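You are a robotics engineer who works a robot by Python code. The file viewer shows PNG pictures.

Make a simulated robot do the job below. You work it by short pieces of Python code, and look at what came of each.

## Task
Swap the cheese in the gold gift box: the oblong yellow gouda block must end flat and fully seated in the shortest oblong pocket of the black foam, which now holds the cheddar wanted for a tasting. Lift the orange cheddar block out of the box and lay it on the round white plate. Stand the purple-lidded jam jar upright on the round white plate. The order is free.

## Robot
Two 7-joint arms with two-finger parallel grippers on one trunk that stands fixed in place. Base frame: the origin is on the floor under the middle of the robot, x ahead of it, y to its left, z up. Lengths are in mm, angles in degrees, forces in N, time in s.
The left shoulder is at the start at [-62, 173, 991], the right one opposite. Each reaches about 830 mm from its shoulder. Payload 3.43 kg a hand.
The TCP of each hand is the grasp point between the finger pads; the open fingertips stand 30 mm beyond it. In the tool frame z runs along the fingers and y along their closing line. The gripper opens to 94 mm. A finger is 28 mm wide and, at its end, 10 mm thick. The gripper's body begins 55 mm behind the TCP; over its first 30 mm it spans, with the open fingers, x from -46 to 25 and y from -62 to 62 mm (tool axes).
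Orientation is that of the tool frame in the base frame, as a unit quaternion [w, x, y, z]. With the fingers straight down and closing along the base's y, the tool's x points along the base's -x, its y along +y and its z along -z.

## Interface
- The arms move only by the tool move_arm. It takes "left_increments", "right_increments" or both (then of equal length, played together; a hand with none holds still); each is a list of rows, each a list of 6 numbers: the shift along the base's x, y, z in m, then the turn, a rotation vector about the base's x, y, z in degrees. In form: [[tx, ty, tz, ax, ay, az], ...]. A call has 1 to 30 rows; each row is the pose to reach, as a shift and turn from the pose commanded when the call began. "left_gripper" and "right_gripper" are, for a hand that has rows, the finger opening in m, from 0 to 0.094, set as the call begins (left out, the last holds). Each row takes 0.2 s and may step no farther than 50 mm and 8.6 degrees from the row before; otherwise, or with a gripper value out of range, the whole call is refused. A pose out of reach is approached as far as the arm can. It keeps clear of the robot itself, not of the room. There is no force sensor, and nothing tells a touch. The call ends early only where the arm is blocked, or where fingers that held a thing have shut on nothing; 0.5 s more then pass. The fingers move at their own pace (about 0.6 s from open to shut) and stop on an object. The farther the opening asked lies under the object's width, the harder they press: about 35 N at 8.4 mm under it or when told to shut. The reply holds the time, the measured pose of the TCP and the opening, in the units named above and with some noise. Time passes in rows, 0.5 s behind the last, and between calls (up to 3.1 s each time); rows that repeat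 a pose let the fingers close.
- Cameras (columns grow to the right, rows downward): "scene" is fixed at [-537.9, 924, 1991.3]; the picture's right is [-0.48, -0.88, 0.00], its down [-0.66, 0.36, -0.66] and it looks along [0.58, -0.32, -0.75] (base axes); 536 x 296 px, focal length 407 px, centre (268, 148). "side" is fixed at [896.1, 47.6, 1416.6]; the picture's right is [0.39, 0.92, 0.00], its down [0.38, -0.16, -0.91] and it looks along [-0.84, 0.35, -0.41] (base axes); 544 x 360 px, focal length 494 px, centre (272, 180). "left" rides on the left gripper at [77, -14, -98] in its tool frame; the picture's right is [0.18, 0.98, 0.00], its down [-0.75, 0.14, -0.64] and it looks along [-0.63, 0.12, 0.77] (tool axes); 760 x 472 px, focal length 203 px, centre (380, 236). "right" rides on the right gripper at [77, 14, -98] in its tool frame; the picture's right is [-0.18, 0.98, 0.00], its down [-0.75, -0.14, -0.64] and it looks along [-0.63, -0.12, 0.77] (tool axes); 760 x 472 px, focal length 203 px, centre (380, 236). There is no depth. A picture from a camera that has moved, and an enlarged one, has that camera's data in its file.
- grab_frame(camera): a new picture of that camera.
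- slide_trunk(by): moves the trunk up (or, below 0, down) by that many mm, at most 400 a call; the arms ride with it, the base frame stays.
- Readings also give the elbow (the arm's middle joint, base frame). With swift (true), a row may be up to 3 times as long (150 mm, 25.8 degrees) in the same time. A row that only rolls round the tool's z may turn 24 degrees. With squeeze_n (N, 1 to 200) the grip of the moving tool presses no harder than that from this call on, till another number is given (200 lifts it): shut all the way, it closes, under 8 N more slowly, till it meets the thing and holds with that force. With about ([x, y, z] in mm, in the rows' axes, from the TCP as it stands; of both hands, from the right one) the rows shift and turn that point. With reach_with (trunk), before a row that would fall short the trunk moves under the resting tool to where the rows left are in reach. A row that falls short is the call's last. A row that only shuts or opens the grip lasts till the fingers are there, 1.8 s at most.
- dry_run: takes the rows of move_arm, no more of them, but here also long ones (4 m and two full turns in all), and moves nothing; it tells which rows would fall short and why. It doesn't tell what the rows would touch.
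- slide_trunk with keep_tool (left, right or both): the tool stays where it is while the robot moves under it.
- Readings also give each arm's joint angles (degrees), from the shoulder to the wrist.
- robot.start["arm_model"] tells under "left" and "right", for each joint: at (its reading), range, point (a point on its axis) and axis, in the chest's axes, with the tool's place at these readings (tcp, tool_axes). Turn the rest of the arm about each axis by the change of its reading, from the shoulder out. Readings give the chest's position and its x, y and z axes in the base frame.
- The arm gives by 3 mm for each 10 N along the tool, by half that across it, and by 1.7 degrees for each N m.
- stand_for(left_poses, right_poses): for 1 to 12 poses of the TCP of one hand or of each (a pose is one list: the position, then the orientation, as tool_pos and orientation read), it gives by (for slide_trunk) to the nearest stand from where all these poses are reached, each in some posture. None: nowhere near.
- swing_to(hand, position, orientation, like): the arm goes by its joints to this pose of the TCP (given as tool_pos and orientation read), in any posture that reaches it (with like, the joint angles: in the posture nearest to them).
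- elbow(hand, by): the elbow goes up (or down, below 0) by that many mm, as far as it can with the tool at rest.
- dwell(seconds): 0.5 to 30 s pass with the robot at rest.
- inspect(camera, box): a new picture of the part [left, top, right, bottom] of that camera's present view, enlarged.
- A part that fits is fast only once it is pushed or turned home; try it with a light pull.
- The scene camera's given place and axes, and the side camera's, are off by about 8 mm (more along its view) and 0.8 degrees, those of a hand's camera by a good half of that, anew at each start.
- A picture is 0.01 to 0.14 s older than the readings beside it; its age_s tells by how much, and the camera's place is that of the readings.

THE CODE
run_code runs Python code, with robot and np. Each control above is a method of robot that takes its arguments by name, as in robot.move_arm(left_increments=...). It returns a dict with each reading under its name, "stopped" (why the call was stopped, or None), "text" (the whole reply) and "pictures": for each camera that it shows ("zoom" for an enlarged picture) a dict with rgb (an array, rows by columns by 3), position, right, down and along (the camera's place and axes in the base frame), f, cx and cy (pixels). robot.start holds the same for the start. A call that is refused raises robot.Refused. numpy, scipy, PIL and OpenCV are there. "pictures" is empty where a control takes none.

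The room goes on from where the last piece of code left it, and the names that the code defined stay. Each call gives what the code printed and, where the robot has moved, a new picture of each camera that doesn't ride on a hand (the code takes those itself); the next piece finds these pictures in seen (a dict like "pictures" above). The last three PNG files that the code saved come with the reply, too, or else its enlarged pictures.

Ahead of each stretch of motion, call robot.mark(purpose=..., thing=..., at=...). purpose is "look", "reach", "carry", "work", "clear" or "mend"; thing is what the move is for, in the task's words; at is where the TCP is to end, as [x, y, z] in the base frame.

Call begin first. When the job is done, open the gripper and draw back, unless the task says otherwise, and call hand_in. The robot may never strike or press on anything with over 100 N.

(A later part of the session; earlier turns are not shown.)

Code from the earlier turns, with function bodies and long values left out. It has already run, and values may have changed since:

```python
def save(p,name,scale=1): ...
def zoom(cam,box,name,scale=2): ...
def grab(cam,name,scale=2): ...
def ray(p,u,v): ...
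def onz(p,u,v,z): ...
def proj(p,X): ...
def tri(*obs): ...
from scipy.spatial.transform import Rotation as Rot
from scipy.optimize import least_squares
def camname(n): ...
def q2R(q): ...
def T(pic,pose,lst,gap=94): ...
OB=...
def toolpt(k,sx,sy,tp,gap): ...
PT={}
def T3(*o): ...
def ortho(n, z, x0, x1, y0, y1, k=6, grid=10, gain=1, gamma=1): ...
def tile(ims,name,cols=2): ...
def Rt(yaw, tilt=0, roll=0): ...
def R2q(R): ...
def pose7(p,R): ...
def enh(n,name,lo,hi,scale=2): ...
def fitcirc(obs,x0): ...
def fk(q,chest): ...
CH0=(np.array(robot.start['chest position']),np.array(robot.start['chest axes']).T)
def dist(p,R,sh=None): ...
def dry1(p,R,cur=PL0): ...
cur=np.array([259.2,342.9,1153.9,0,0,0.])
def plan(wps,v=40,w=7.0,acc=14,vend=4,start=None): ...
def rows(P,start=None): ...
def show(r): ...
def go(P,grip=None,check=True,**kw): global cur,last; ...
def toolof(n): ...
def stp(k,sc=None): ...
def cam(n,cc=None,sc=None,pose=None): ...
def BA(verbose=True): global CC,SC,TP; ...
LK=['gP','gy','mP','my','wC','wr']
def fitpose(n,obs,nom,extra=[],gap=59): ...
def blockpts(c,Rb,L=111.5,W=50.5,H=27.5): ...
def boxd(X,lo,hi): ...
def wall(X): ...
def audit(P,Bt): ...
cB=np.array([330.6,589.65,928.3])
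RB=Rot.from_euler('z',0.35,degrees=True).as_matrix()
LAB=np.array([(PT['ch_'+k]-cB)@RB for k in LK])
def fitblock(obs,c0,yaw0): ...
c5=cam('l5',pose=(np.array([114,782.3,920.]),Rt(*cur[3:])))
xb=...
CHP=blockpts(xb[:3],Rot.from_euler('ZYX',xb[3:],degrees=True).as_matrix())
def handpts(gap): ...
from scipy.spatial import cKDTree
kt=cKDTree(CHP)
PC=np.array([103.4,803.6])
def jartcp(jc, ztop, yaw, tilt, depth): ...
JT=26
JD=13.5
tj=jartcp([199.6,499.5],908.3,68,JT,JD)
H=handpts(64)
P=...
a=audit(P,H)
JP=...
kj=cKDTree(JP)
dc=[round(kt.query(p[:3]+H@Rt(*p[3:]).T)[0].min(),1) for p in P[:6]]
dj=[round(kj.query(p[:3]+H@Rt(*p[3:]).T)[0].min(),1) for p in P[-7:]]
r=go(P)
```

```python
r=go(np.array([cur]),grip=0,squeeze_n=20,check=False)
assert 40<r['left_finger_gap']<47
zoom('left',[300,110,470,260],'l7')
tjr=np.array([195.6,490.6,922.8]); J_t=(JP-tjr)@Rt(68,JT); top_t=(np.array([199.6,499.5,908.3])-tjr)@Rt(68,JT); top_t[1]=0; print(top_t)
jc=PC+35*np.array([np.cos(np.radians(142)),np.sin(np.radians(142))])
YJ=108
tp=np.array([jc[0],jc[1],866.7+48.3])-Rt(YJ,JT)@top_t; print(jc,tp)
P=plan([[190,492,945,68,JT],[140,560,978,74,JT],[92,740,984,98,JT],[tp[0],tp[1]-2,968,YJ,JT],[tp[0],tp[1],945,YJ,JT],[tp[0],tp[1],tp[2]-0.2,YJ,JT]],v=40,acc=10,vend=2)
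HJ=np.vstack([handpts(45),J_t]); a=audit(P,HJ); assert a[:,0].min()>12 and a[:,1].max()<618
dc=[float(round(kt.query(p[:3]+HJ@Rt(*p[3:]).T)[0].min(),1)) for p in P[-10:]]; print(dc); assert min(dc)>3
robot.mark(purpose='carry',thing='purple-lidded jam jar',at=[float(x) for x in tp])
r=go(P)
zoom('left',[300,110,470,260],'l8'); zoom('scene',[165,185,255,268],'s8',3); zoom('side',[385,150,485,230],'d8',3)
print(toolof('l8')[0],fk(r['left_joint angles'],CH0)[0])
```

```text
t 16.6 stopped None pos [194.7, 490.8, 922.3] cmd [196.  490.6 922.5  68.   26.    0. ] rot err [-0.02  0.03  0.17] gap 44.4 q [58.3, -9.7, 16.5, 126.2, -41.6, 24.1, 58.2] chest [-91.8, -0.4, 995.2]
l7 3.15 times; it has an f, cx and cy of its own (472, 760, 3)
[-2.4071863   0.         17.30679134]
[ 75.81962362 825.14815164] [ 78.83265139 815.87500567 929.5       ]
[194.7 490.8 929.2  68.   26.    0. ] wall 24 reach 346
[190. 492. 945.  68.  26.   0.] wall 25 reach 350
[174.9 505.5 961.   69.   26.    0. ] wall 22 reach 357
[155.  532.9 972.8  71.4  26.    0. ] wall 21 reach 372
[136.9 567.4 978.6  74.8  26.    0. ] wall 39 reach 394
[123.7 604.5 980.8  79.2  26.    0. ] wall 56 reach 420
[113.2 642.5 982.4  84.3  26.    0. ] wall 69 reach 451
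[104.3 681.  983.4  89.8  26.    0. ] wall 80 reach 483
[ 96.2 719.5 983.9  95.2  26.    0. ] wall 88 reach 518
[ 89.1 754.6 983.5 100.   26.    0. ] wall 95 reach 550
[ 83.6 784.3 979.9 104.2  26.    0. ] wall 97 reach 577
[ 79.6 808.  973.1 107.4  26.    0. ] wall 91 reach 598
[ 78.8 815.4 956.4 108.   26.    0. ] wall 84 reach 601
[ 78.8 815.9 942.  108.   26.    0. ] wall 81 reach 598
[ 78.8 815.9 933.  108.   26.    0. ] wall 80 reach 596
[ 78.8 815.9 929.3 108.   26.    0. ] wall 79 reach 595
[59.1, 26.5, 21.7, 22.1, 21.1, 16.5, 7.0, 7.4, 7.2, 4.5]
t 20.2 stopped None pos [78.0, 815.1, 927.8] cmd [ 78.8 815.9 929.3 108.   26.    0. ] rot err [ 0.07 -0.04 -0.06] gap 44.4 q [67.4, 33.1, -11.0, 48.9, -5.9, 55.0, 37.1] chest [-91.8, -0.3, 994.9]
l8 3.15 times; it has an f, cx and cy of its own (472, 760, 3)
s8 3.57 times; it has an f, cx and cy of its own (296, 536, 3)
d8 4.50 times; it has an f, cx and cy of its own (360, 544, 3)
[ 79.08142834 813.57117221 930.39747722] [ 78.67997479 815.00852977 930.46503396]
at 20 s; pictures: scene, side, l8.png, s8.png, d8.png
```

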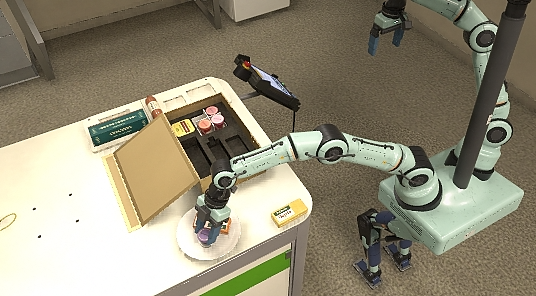

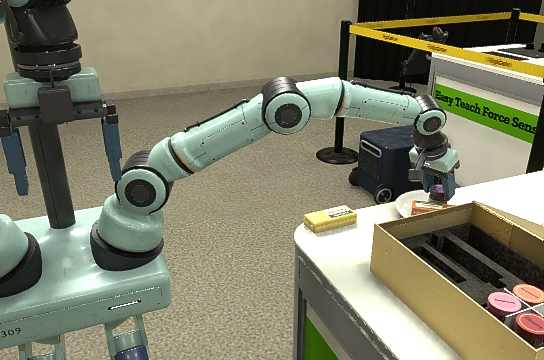

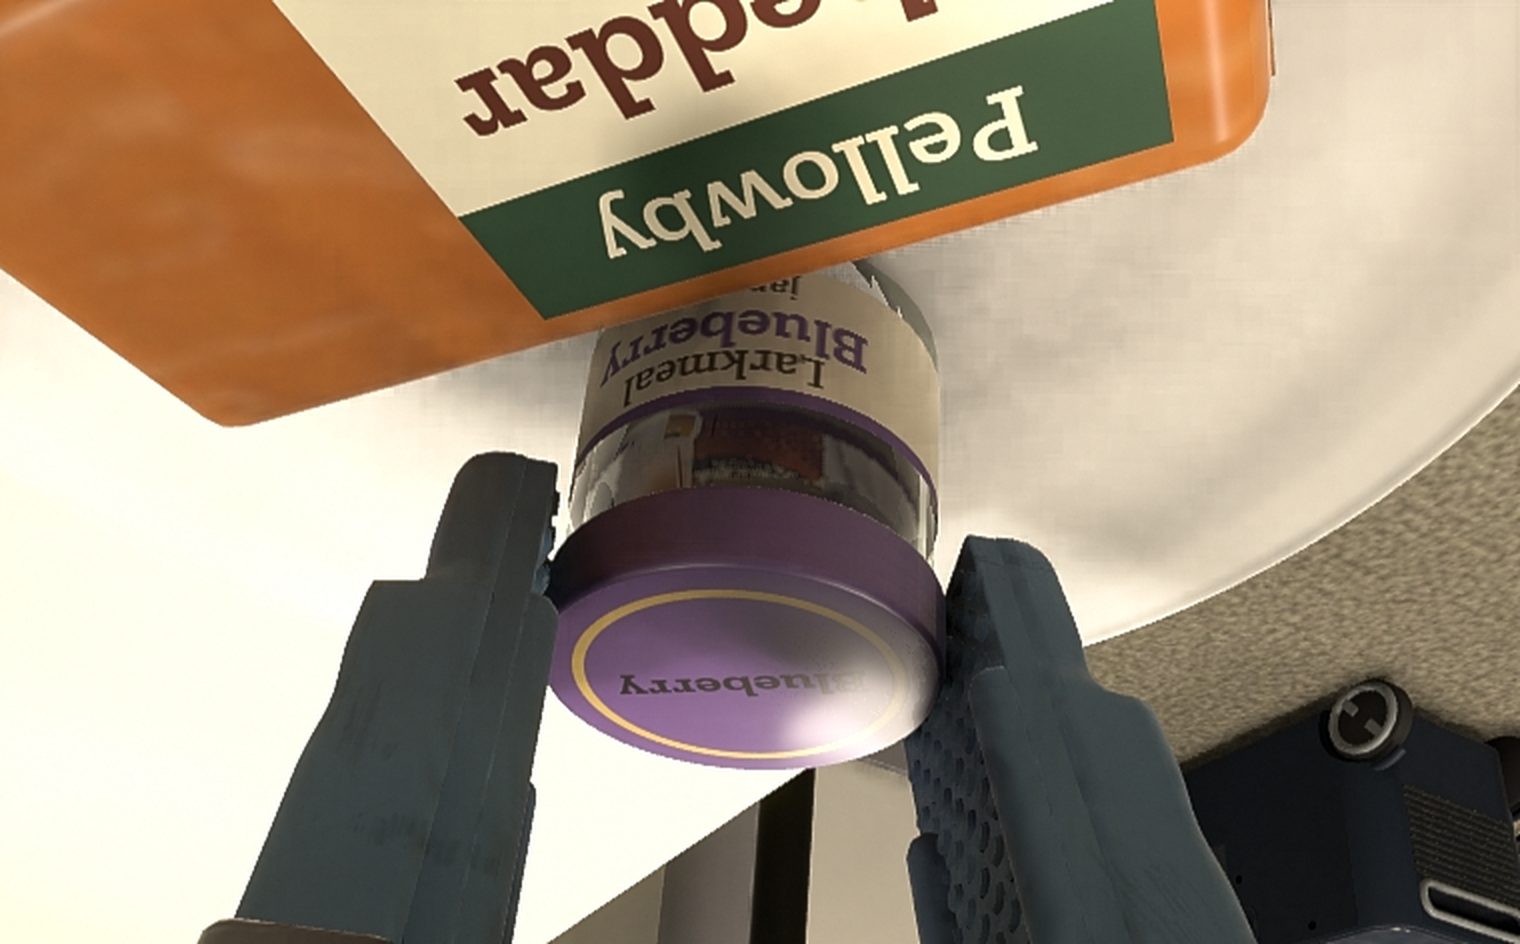

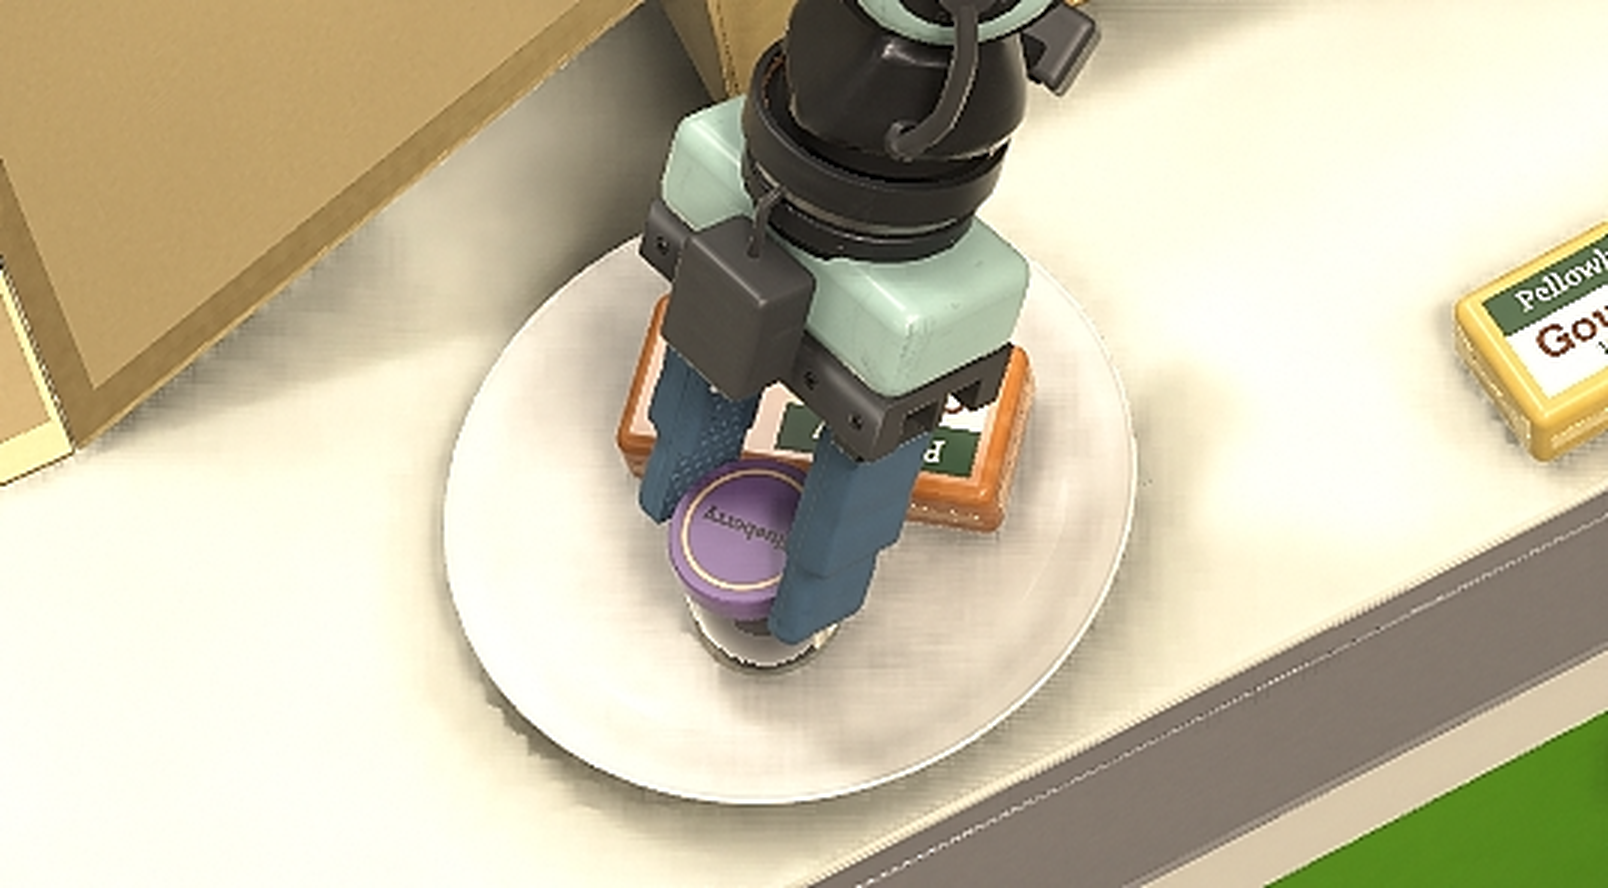

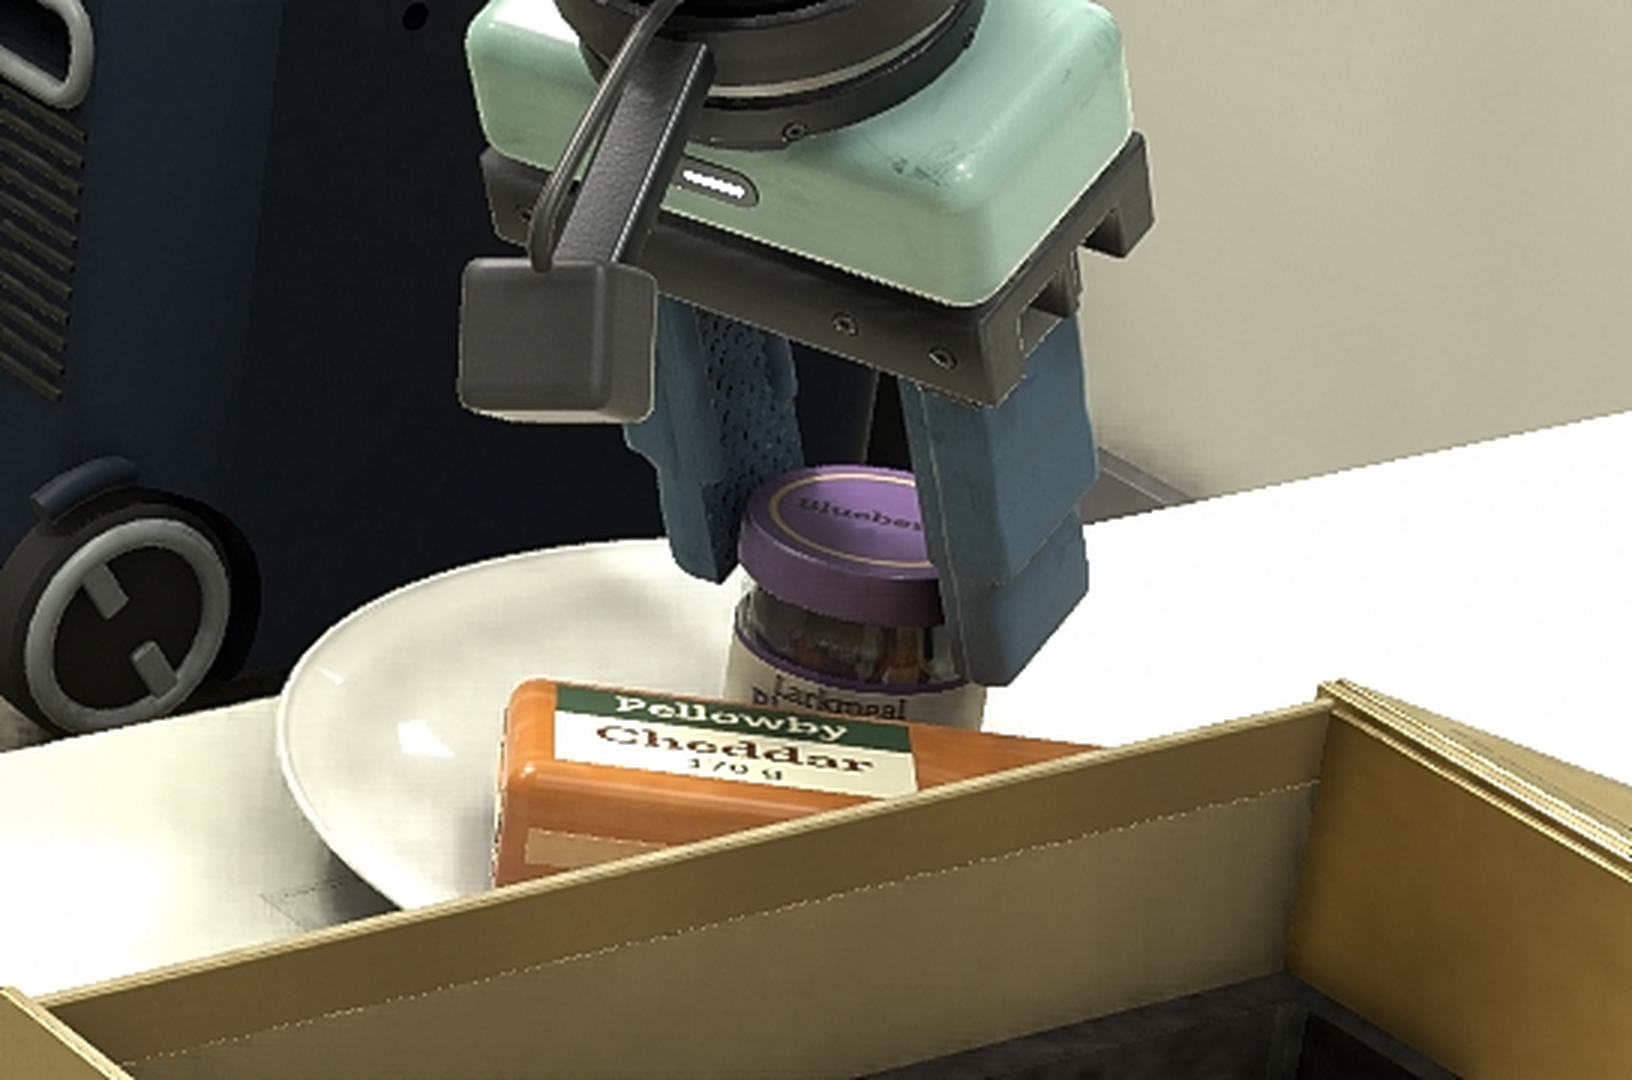

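```python
jt_=T3(('s8',745,530),('d8',857,519)); print('jar top',jt_); assert jt_[0][2]<918
xg=fitblock([(cam(n),i,np.array([u,v])) for i,k in enumerate(LK) for n,u,v in OB['g_'+k]],[40,554,887.5],-87.6)
GP=blockpts(xg[:3],Rot.from_euler('ZYX',xg[3:],degrees=True).as_matrix()); kg=cKDTree(GP)
GT=5; YG=xg[3]+180
tg=np.array([xg[0],xg[1],887.55-6.8+1.2])-Rt(YG,GT)@np.array([1.5,0,30]); print(tg,YG)
P=plan([[80,812,950,108,26],[74,770,972,105,22],[50,620,965,96,10],[tg[0],tg[1]+2,938,YG,GT],[tg[0],tg[1],tg[2]-0.6,YG,GT]],v=40,acc=12,vend=2)
kj2=cKDTree(JP+(jt_[0]-[199.6,499.5,908.3])); H=handpts(55); H2=handpts(66)
d1=[float(round(kj2.query(p[:3]+H@Rt(*p[3:]).T)[0].min(),1)) for p in P[:6]]; d2=[float(round(kt.query(p[:3]+H2@Rt(*p[3:]).T)[0].min(),1)) for p in np.vstack([cur,P[:8]])]; d3=[float(round(kg.query(p[:3]+H2@Rt(*p[3:]).T)[0].min(),1)) for p in P[-6:]]
print(d1,d2,d3); a=audit(P,H2); assert min(d1)>3 and min(d2)>2 and min(d3)>5 and a[:,1].max()<618
robot.mark(purpose='clear',thing='purple-lidded jam jar',at=[80,812,950])
r=go(np.array([cur]),grip=55,check=False)
robot.mark(purpose='reach',thing='yellow gouda block',at=[float(x) for x in tg])
r=go(P,grip=66)
zoom('left',[300,80,480,260],'l9'); zoom('scene',[165,185,255,268],'s9',3); zoom('side',[290,160,380,245],'d9',3)
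print(toolof('l9')[0],fk(r['left_joint angles'],CH0)[0])
```

```text
jar top (array([ 73.7, 823.6, 915.2]), [2.6, 2.6])
Traceback (most recent call last):
  File "code23", line 3, in <module>
    xg=fitblock([(cam(n),i,np.array([u,v])) for i,k in enumerate(LK) for n,u,v in OB['g_'+k]],[40,554,887.5],-87.6)
                                                                                  ~~^^^^^^^^
KeyError: 'g_wC'
at 20 s; pictures: none, as the robot has not moved
```

```python
jt_=T3(('s8',757,529),('d8',860,519)); print('jar top',jt_); assert jt_[0][2]<918
xg=fitblock([(cam(n),i,np.array([u,v])) for i,k in enumerate(['gP','gy','mP','my','wG','wa']) for n,u,v in OB['g_'+k]],[40,554,887.5],-87.6)
GP=blockpts(xg[:3],Rot.from_euler('ZYX',xg[3:],degrees=True).as_matrix()); kg=cKDTree(GP)
GT=5; YG=xg[3]+180
tg=np.array([xg[0],xg[1],887.55-6.8+1.2])-Rt(YG,GT)@np.array([1.5,0,30]); print(tg,YG)
P=plan([[80,812,950,108,26],[74,770,972,105,22],[50,620,965,96,10],[tg[0],tg[1]+2,938,YG,GT],[tg[0],tg[1],tg[2]-0.6,YG,GT]],v=40,acc=12,vend=2)
kj2=cKDTree(JP+(np.array([75.6,824.4,915.5])-[199.6,499.5,908.3])); H=handpts(55); H2=handpts(66)
d1=[float(round(kj2.query(p[:3]+H@Rt(*p[3:]).T)[0].min(),1)) for p in P[:6]]; d2=[float(round(kt.query(p[:3]+H2@Rt(*p[3:]).T)[0].min(),1)) for p in np.vstack([cur,P[:8]])]; d3=[float(round(kg.query(p[:3]+H2@Rt(*p[3:]).T)[0].min(),1)) for p in P[-6:]]
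print(d1,d2,d3); a=audit(P,H2); assert min(d1)>3 and min(d2)>2 and min(d3)>5 and a[:,1].max()<618
robot.mark(purpose='clear',thing='purple-lidded jam jar',at=[80,812,950])
r=go(np.array([cur]),grip=55,check=False)
robot.mark(purpose='reach',thing='yellow gouda block',at=[float(x) for x in tg])
r=go(P,grip=66)
zoom('left',[300,80,480,260],'l9'); zoom('scene',[165,185,255,268],'s9',3); zoom('side',[290,160,380,245],'d9',3)
print(toolof('l9')[0],fk(r['left_joint angles'],CH0)[0])
```

```text
jar top (array([ 73.6, 821.9, 915.2]), [0.8, 0.8])
block [ 39.64 553.74 887.59 -87.93  -0.06  -0.38] rms 1.11
[ 39.68353711 552.621575   911.96657456] 92.07342817039398
[4.2, 9.9, 27.4, 43.1, 72.5, 108.2] [2.9, 9.8, 26.3, 39.7, 39.8, 41.6, 52.8, 81.2, 112.8] [42.4, 34.7, 23.6, 10.3, 7.8, 7.8]
[ 79.4 815.4 936.7 108.   26.    0. ] wall 79 reach 597
[ 79.8 809.5 954.  107.9  25.9   0. ] wall 80 reach 595
[ 76.3 784.8 969.2 106.1  23.4   0. ] wall 87 reach 582
[ 70.6 747.7 971.8 103.6  20.1   0. ] wall 102 reach 556
[ 64.6 709.8 970.8 101.3  17.    0. ] wall 109 reach 528
[ 58.4 671.9 969.   99.   14.    0. ] wall 115 reach 500
[ 52.3 634.2 966.3  96.8  11.1   0. ] wall 121 reach 473
[ 46.9 600.6 961.8  94.8   8.5   0. ] wall 127 reach 448
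[ 42.5 573.9 953.6  93.2   6.4   0. ] wall 133 reach 427
[ 39.8 555.9 941.2  92.1   5.1   0. ] wall 137 reach 409
[ 39.7 553.1 925.4  92.1   5.    0. ] wall 139 reach 401
[ 39.7 552.7 915.4  92.1   5.    0. ] wall 139 reach 398
[ 39.7 552.6 911.4  92.1   5.    0. ] wall 139 reach 396
t 20.8 stopped None pos [78.0, 815.0, 927.9] cmd [ 78.8 815.9 929.3 108.   26.    0. ] rot err [ 0.07 -0.04 -0.06] gap 54.8 q [67.4, 33.2, -11.0, 48.9, -5.9, 55.0, 37.1] chest [-91.9, -0.4, 994.9]
t 23.8 stopped None pos [39.3, 551.0, 918.1] cmd [ 39.7 552.6 911.4  92.1   5.    0. ] rot err [ 0.28 -0.48 -0.15] gap 65.4 q [64.9, -5.0, -9.1, 114.2, 1.8, 44.0, 15.6] chest [-91.6, 0.5, 995.4]
l9 2.62 times; it has an f, cx and cy of its own (472, 760, 3)
s9 3.57 times; it has an f, cx and cy of its own (296, 536, 3)
d9 4.24 times; it has an f, cx and cy of its own (360, 544, 3)
[ 38.86397491 551.44583883 919.68800021] [ 39.6591343  552.78188525 917.26695483]
at 24 s; pictures: scene, side, l9.png, s9.png, d9.png
```

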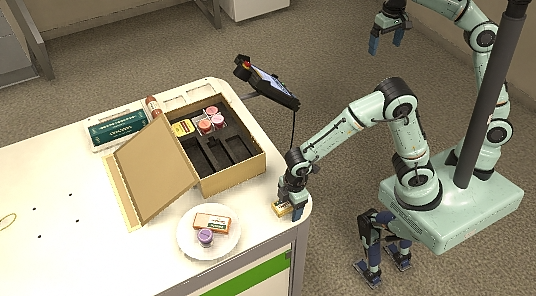

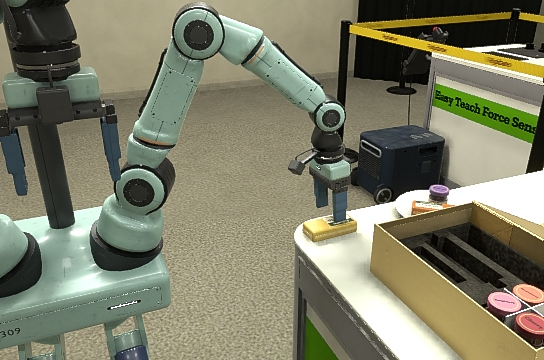

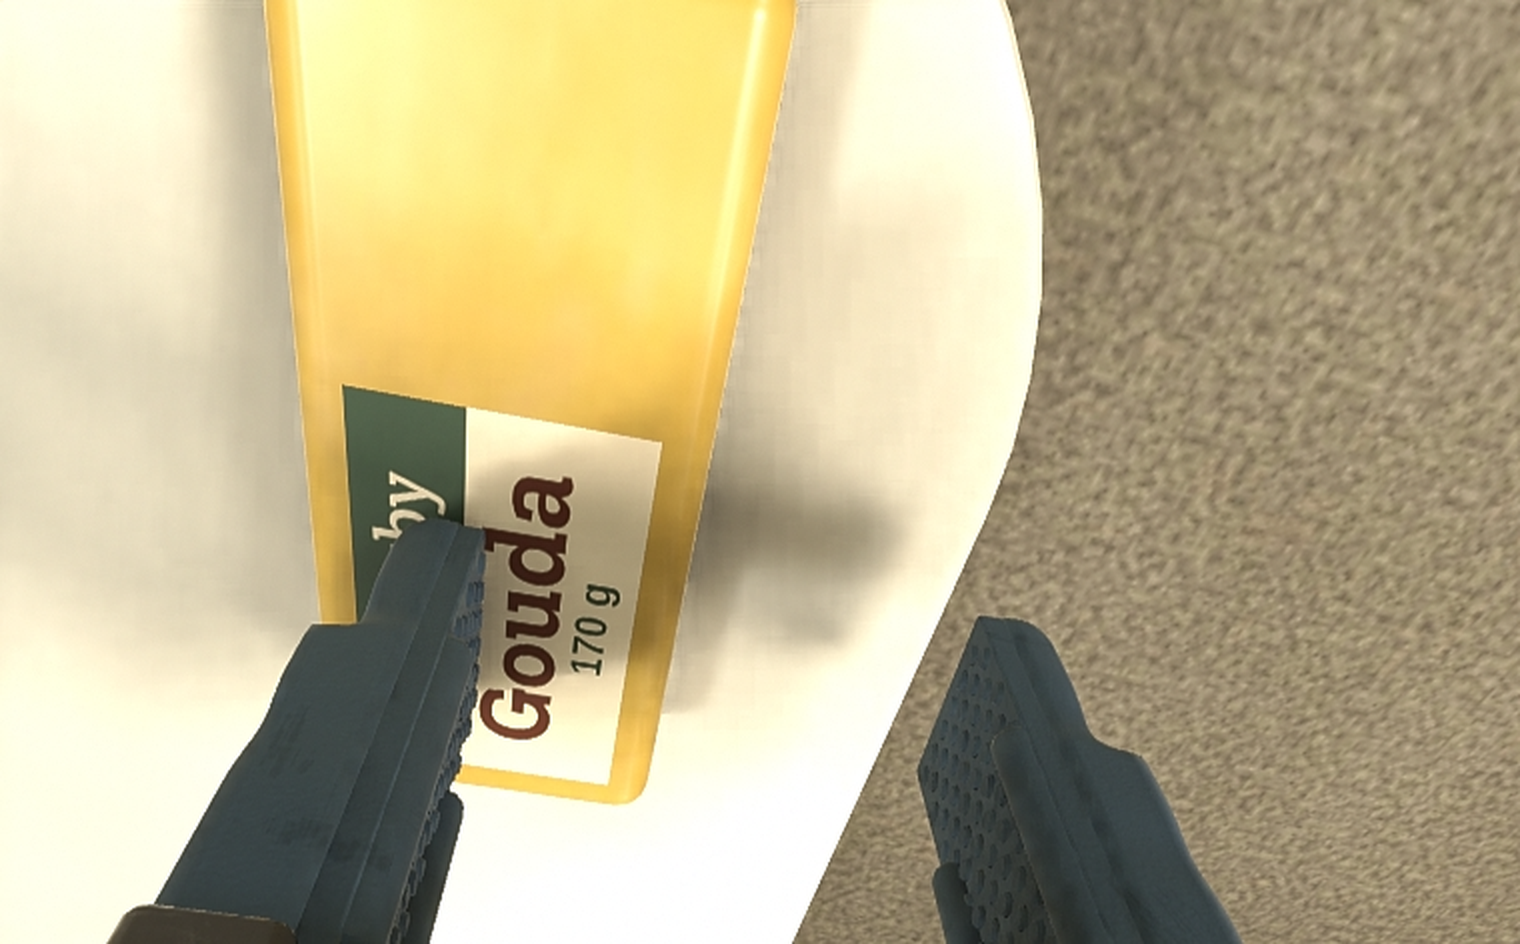

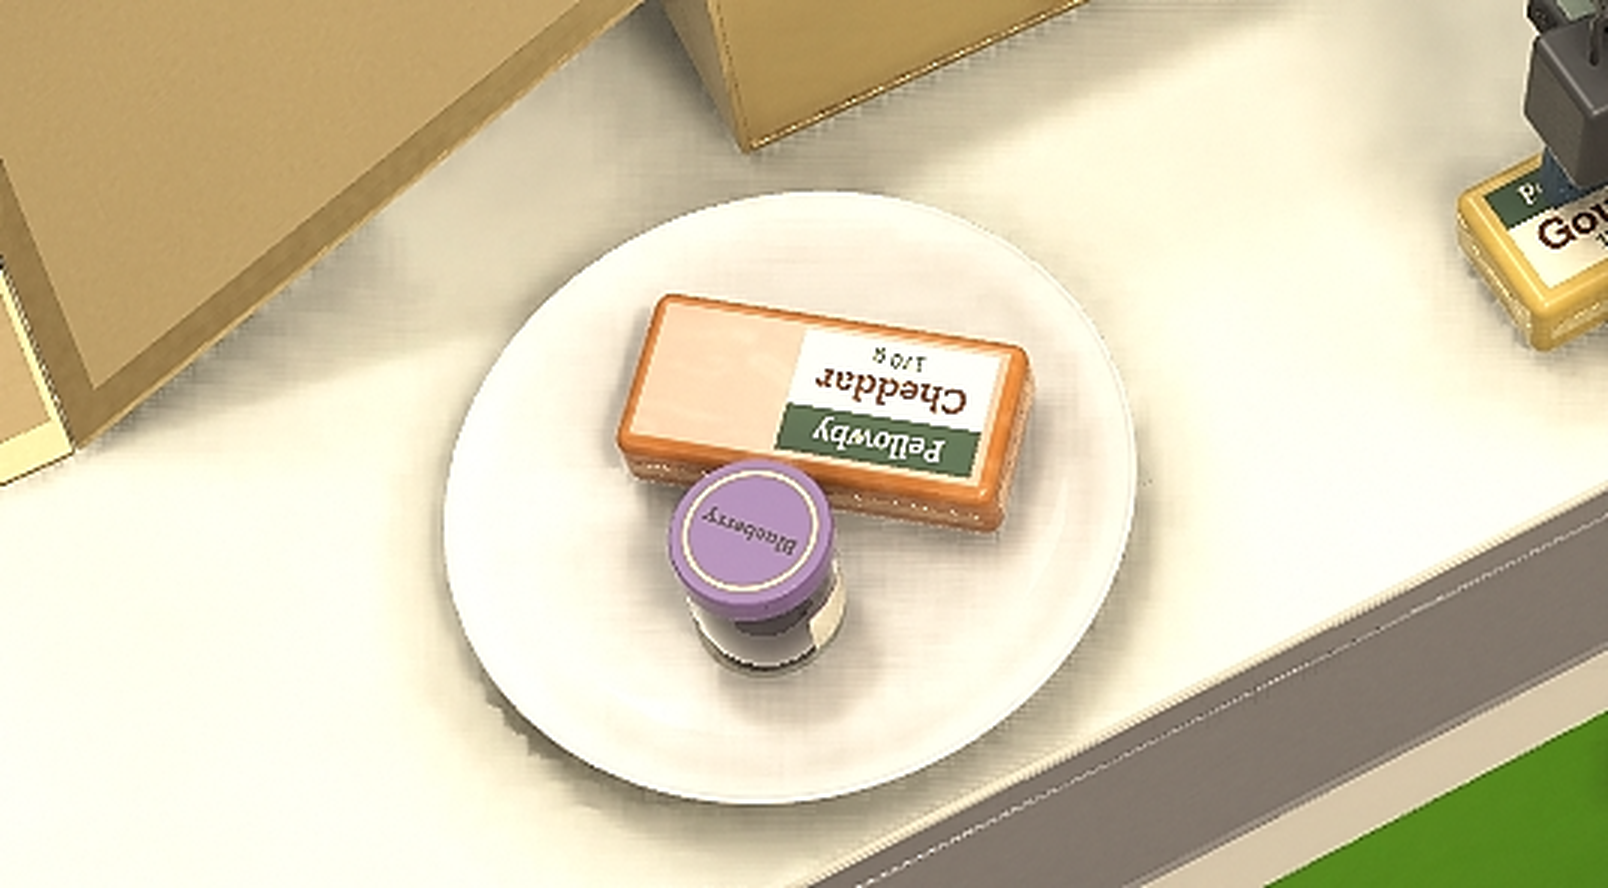

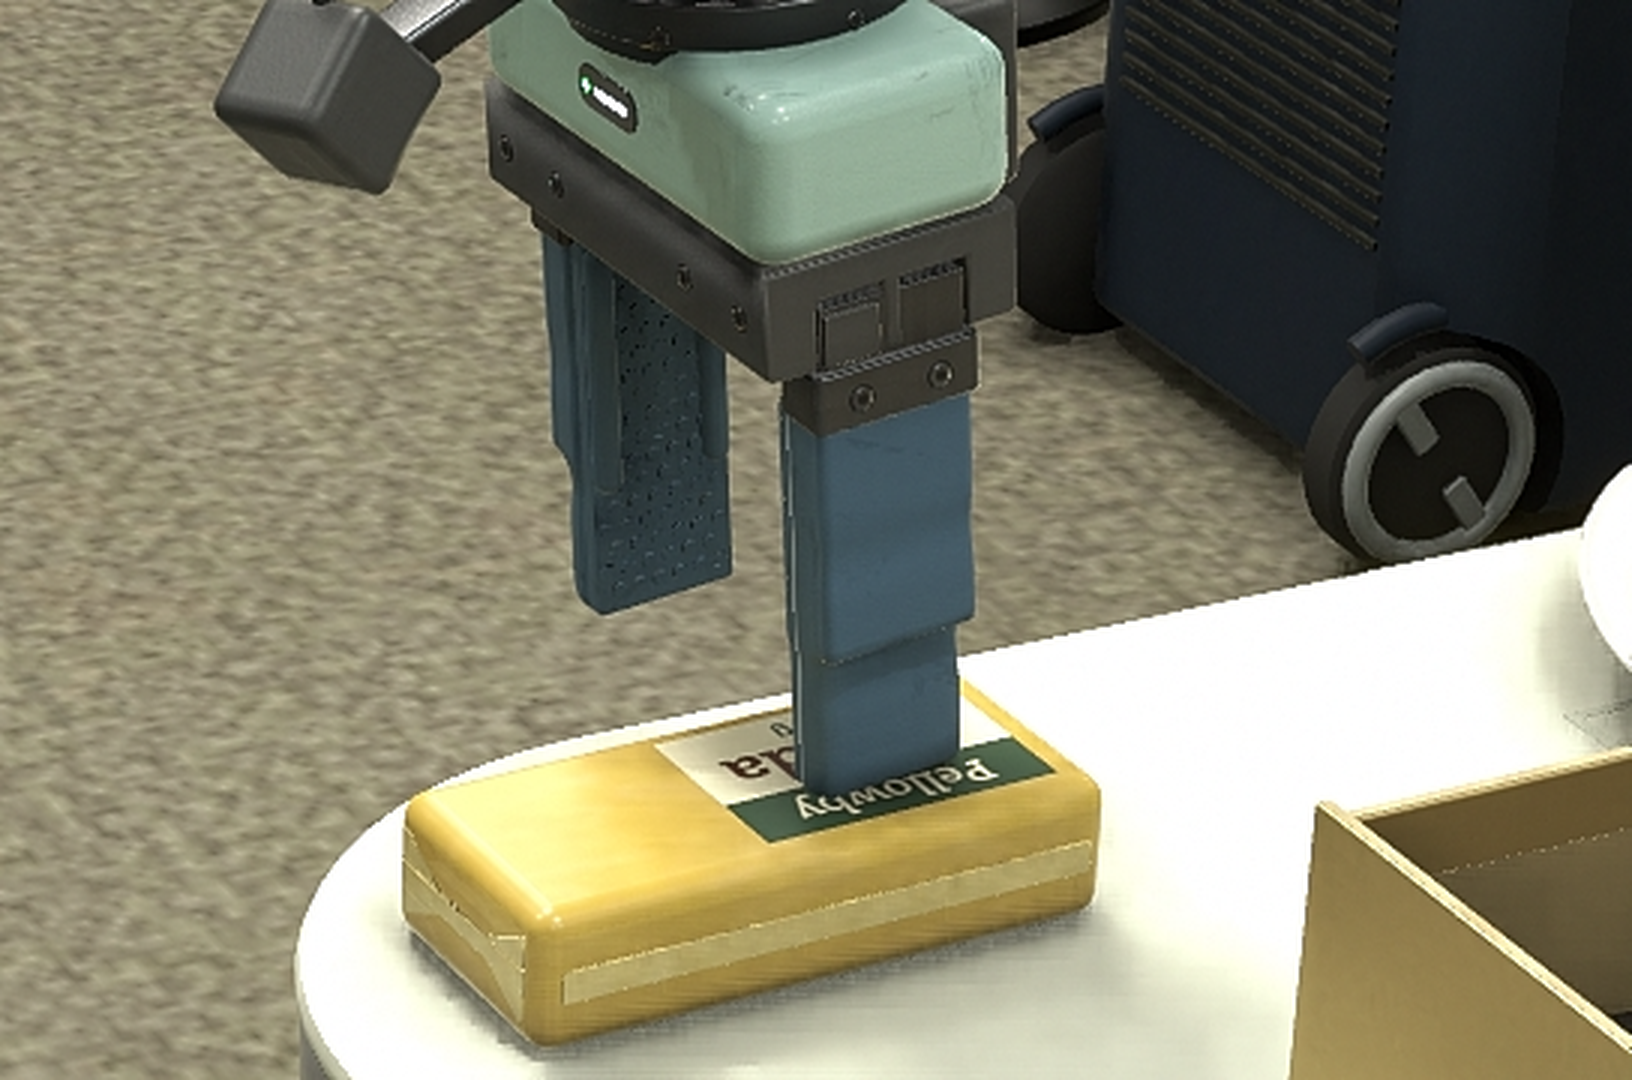

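```python
zoom('scene',[255,170,330,235],'s9g',3)
ps9=(np.array([39.4,551.8,918.3]),Rot.from_rotvec([.28,-.48,-.15],degrees=True).as_matrix()@Rt(*cur[3:]))
c9=cam('l9',pose=ps9); d9=cam('d9')
ol=[(c9,i,np.array(uv)) for i,uv in [(1,(342,385)),(3,(466,407)),(5,(662,443)),(4,(607,785))]]
od=[(d9,i,np.array(uv)) for i,uv in [(0,(1057,771)),(1,(767,843)),(2,(1012,736)),(3,(724,805)),(5,(655,744))]]
xa=fitblock(ol,[65,540,887.5],-87); xb_=fitblock(od,[65,540,887.5],-87); xg2=fitblock(ol+od,[65,540,887.5],-87)
print([onz(d9,*o[2],887.55).round(1) for o in od]); print([onz(c9,*o[2],887.55).round(1) for o in ol])
tile([ortho('d9',887.55,10,120,470,620,5),ortho('s9g',887.55,10,120,470,620,5)],'o1.png')
zoom('scene',[80,70,330,270],'s9all',3)
```

```text
s9g 4.55 times; it has an f, cx and cy of its own (296, 536, 3)
block [ 72.15 534.79 888.24 -87.83  -0.7   -0.73] rms 0.2
block [ 65.78 538.42 883.68 -88.6    0.54  -0.41] rms 0.48
block [ 72.14 534.82 887.88 -87.86  -0.17  -0.43] rms 1.2
[array([ 88.5, 584.3, 887.6]), array([ 91. , 526.3, 887.6]), array([ 74.7, 583.7, 887.6]), array([ 76.7, 526. , 887.6]), array([ 53. , 525.4, 887.6])]
[array([ 91.4, 527. , 887.6]), array([ 77.1, 526.3, 887.6]), array([ 53.6, 525.4, 887.6]), array([ 51.3, 583.3, 887.6])]
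s9all 1.48 times; it has an f, cx and cy of its own (296, 536, 3)
at 24 s; pictures: s9g.png, o1.png, s9all.png
```

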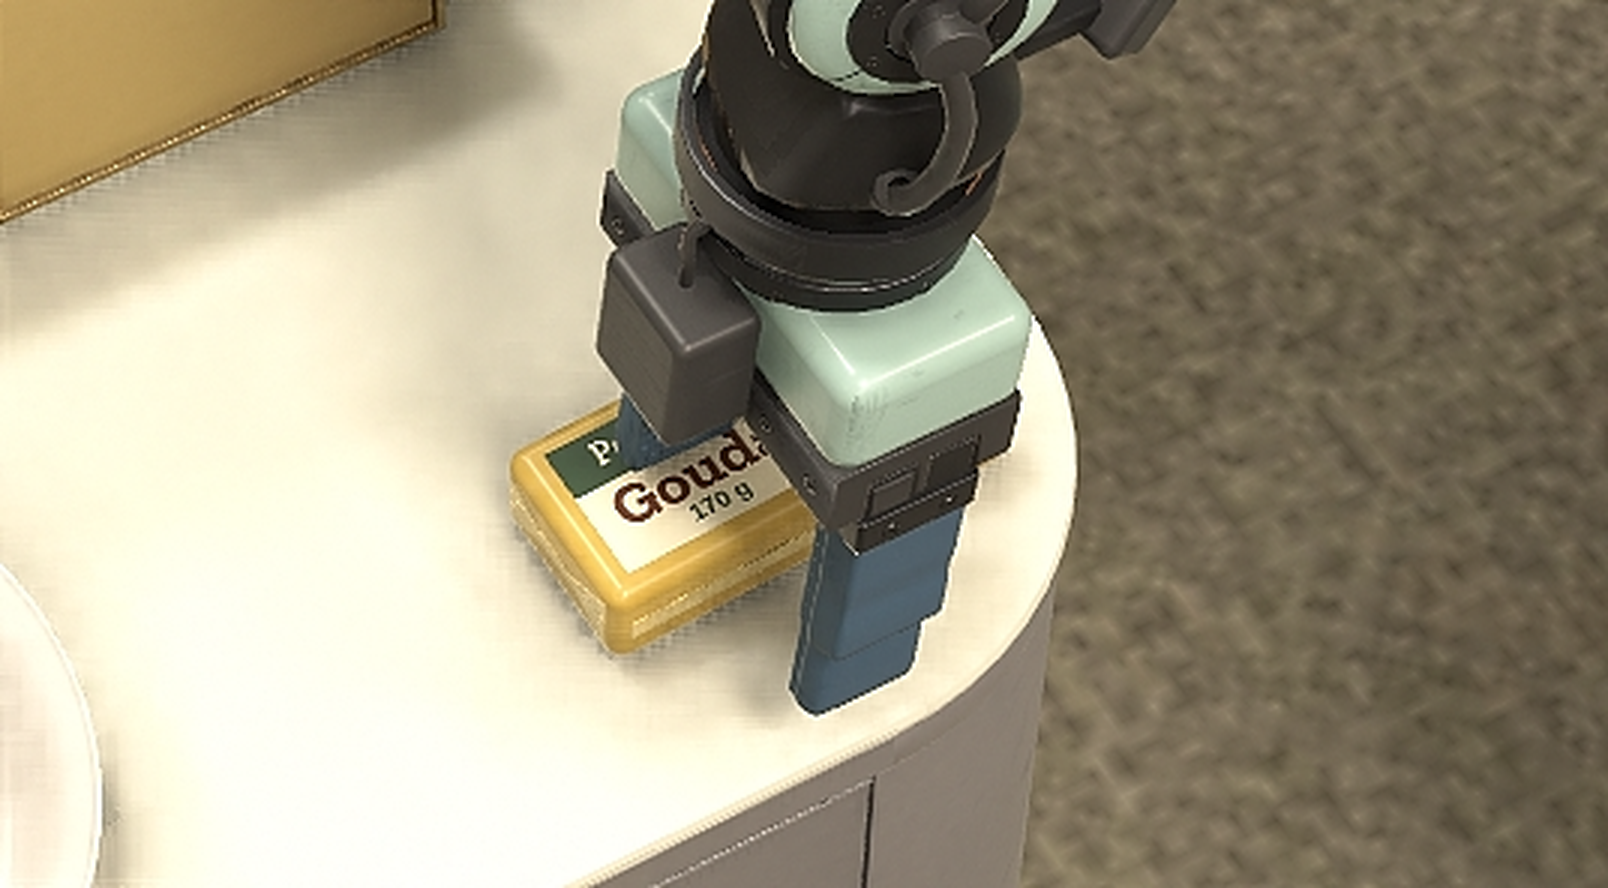

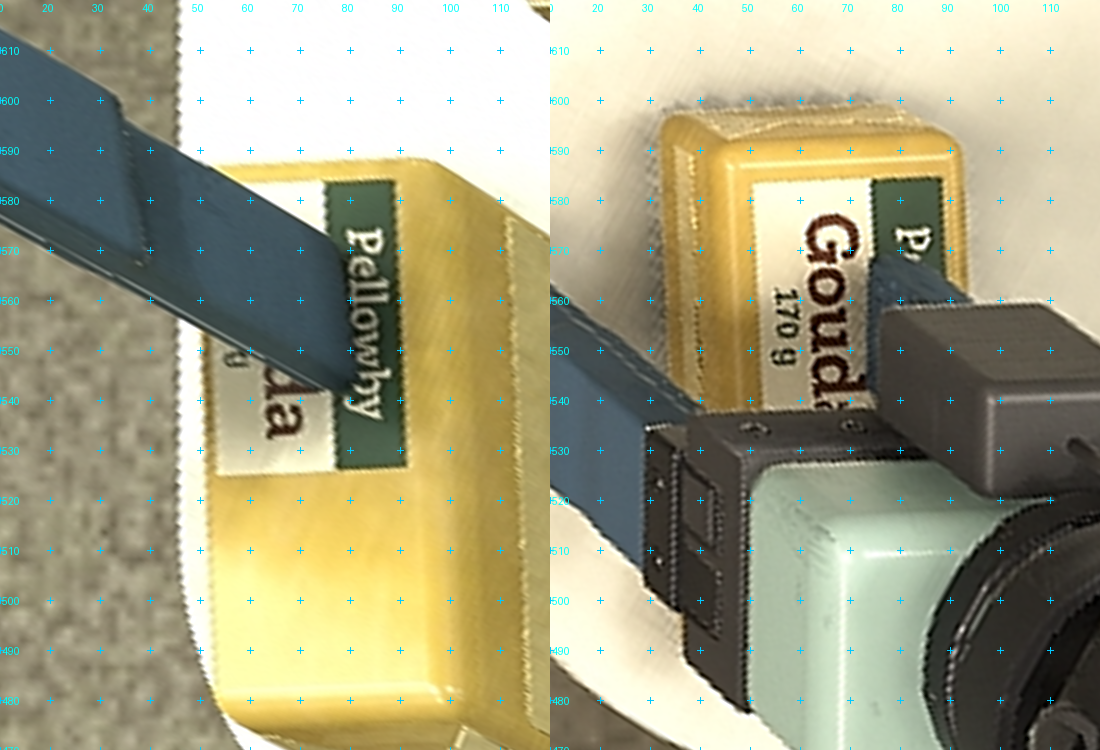

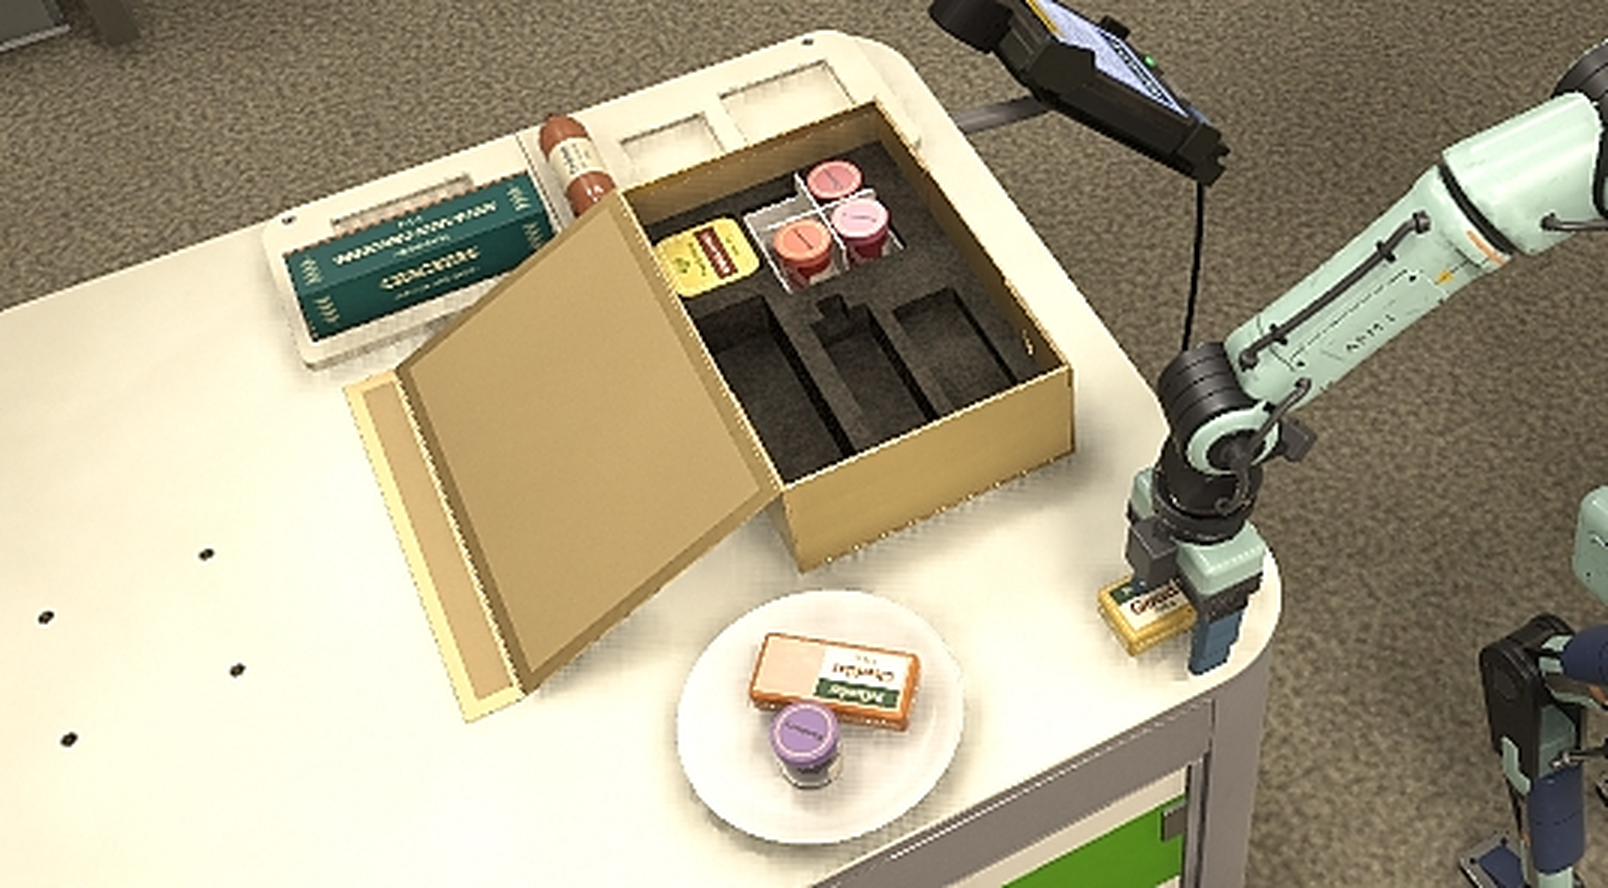

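```python
YG=92.1
GP=blockpts(np.array([72,535,887.55]),Rot.from_euler('z',YG,degrees=True).as_matrix()); kg=cKDTree(GP)
tg=np.array([72.1,535,887.55-6.8+1.2])-Rt(YG,GT)@np.array([1.5,0,30]); print(tg)
P=plan([[40.5,552,927,YG,GT],[56,543,935,YG,GT],[tg[0]-0.5,tg[1]+0.3,927,YG,GT],[tg[0],tg[1],tg[2]-0.4,YG,GT]],v=18,acc=10,vend=2)
print(P[:,:3].round(1),[float(round(kg.query(p[:3]+H2@Rt(*p[3:]).T)[0].min(),1)) for p in P])
robot.mark(purpose='mend',thing='yellow gouda block',at=[float(x) for x in tg])
r=go(P)
zoom('left',[290,50,490,250],'l10'); zoom('side',[290,160,380,245],'d10',3)
print(toolof('l10')[0],fk(r['left_joint angles'],CH0)[0])
```

```text
[ 72.14105489 533.88037222 911.96657456]
[[ 39.8 552.6 917. ]
 [ 42.1 551.  929.6]
 [ 54.9 543.6 934.9]
 [ 67.7 536.4 931.3]
 [ 72.  534.  921.9]
 [ 72.1 533.9 914.6]
 [ 72.1 533.9 911.6]] [0.6, 11.0, 16.5, 13.2, 8.5, 7.7, 7.7]
t 25.6 stopped None pos [69.8, 533.5, 917.6] cmd [ 72.1 533.9 911.6  92.1   5.    0. ] rot err [ 0.29 -0.81 -0.19] gap 65.1 q [62.5, -6.3, -5.1, 116.0, -1.6, 43.5, 24.0] chest [-91.8, 0.5, 995.4]
l10 2.36 times; it has an f, cx and cy of its own (472, 760, 3)
d10 4.24 times; it has an f, cx and cy of its own (360, 544, 3)
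[ 71.17042059 532.10650537 919.08560619] [ 70.68136688 534.05146494 916.911864  ]
at 26 s; pictures: scene, side, l10.png, d10.png
```

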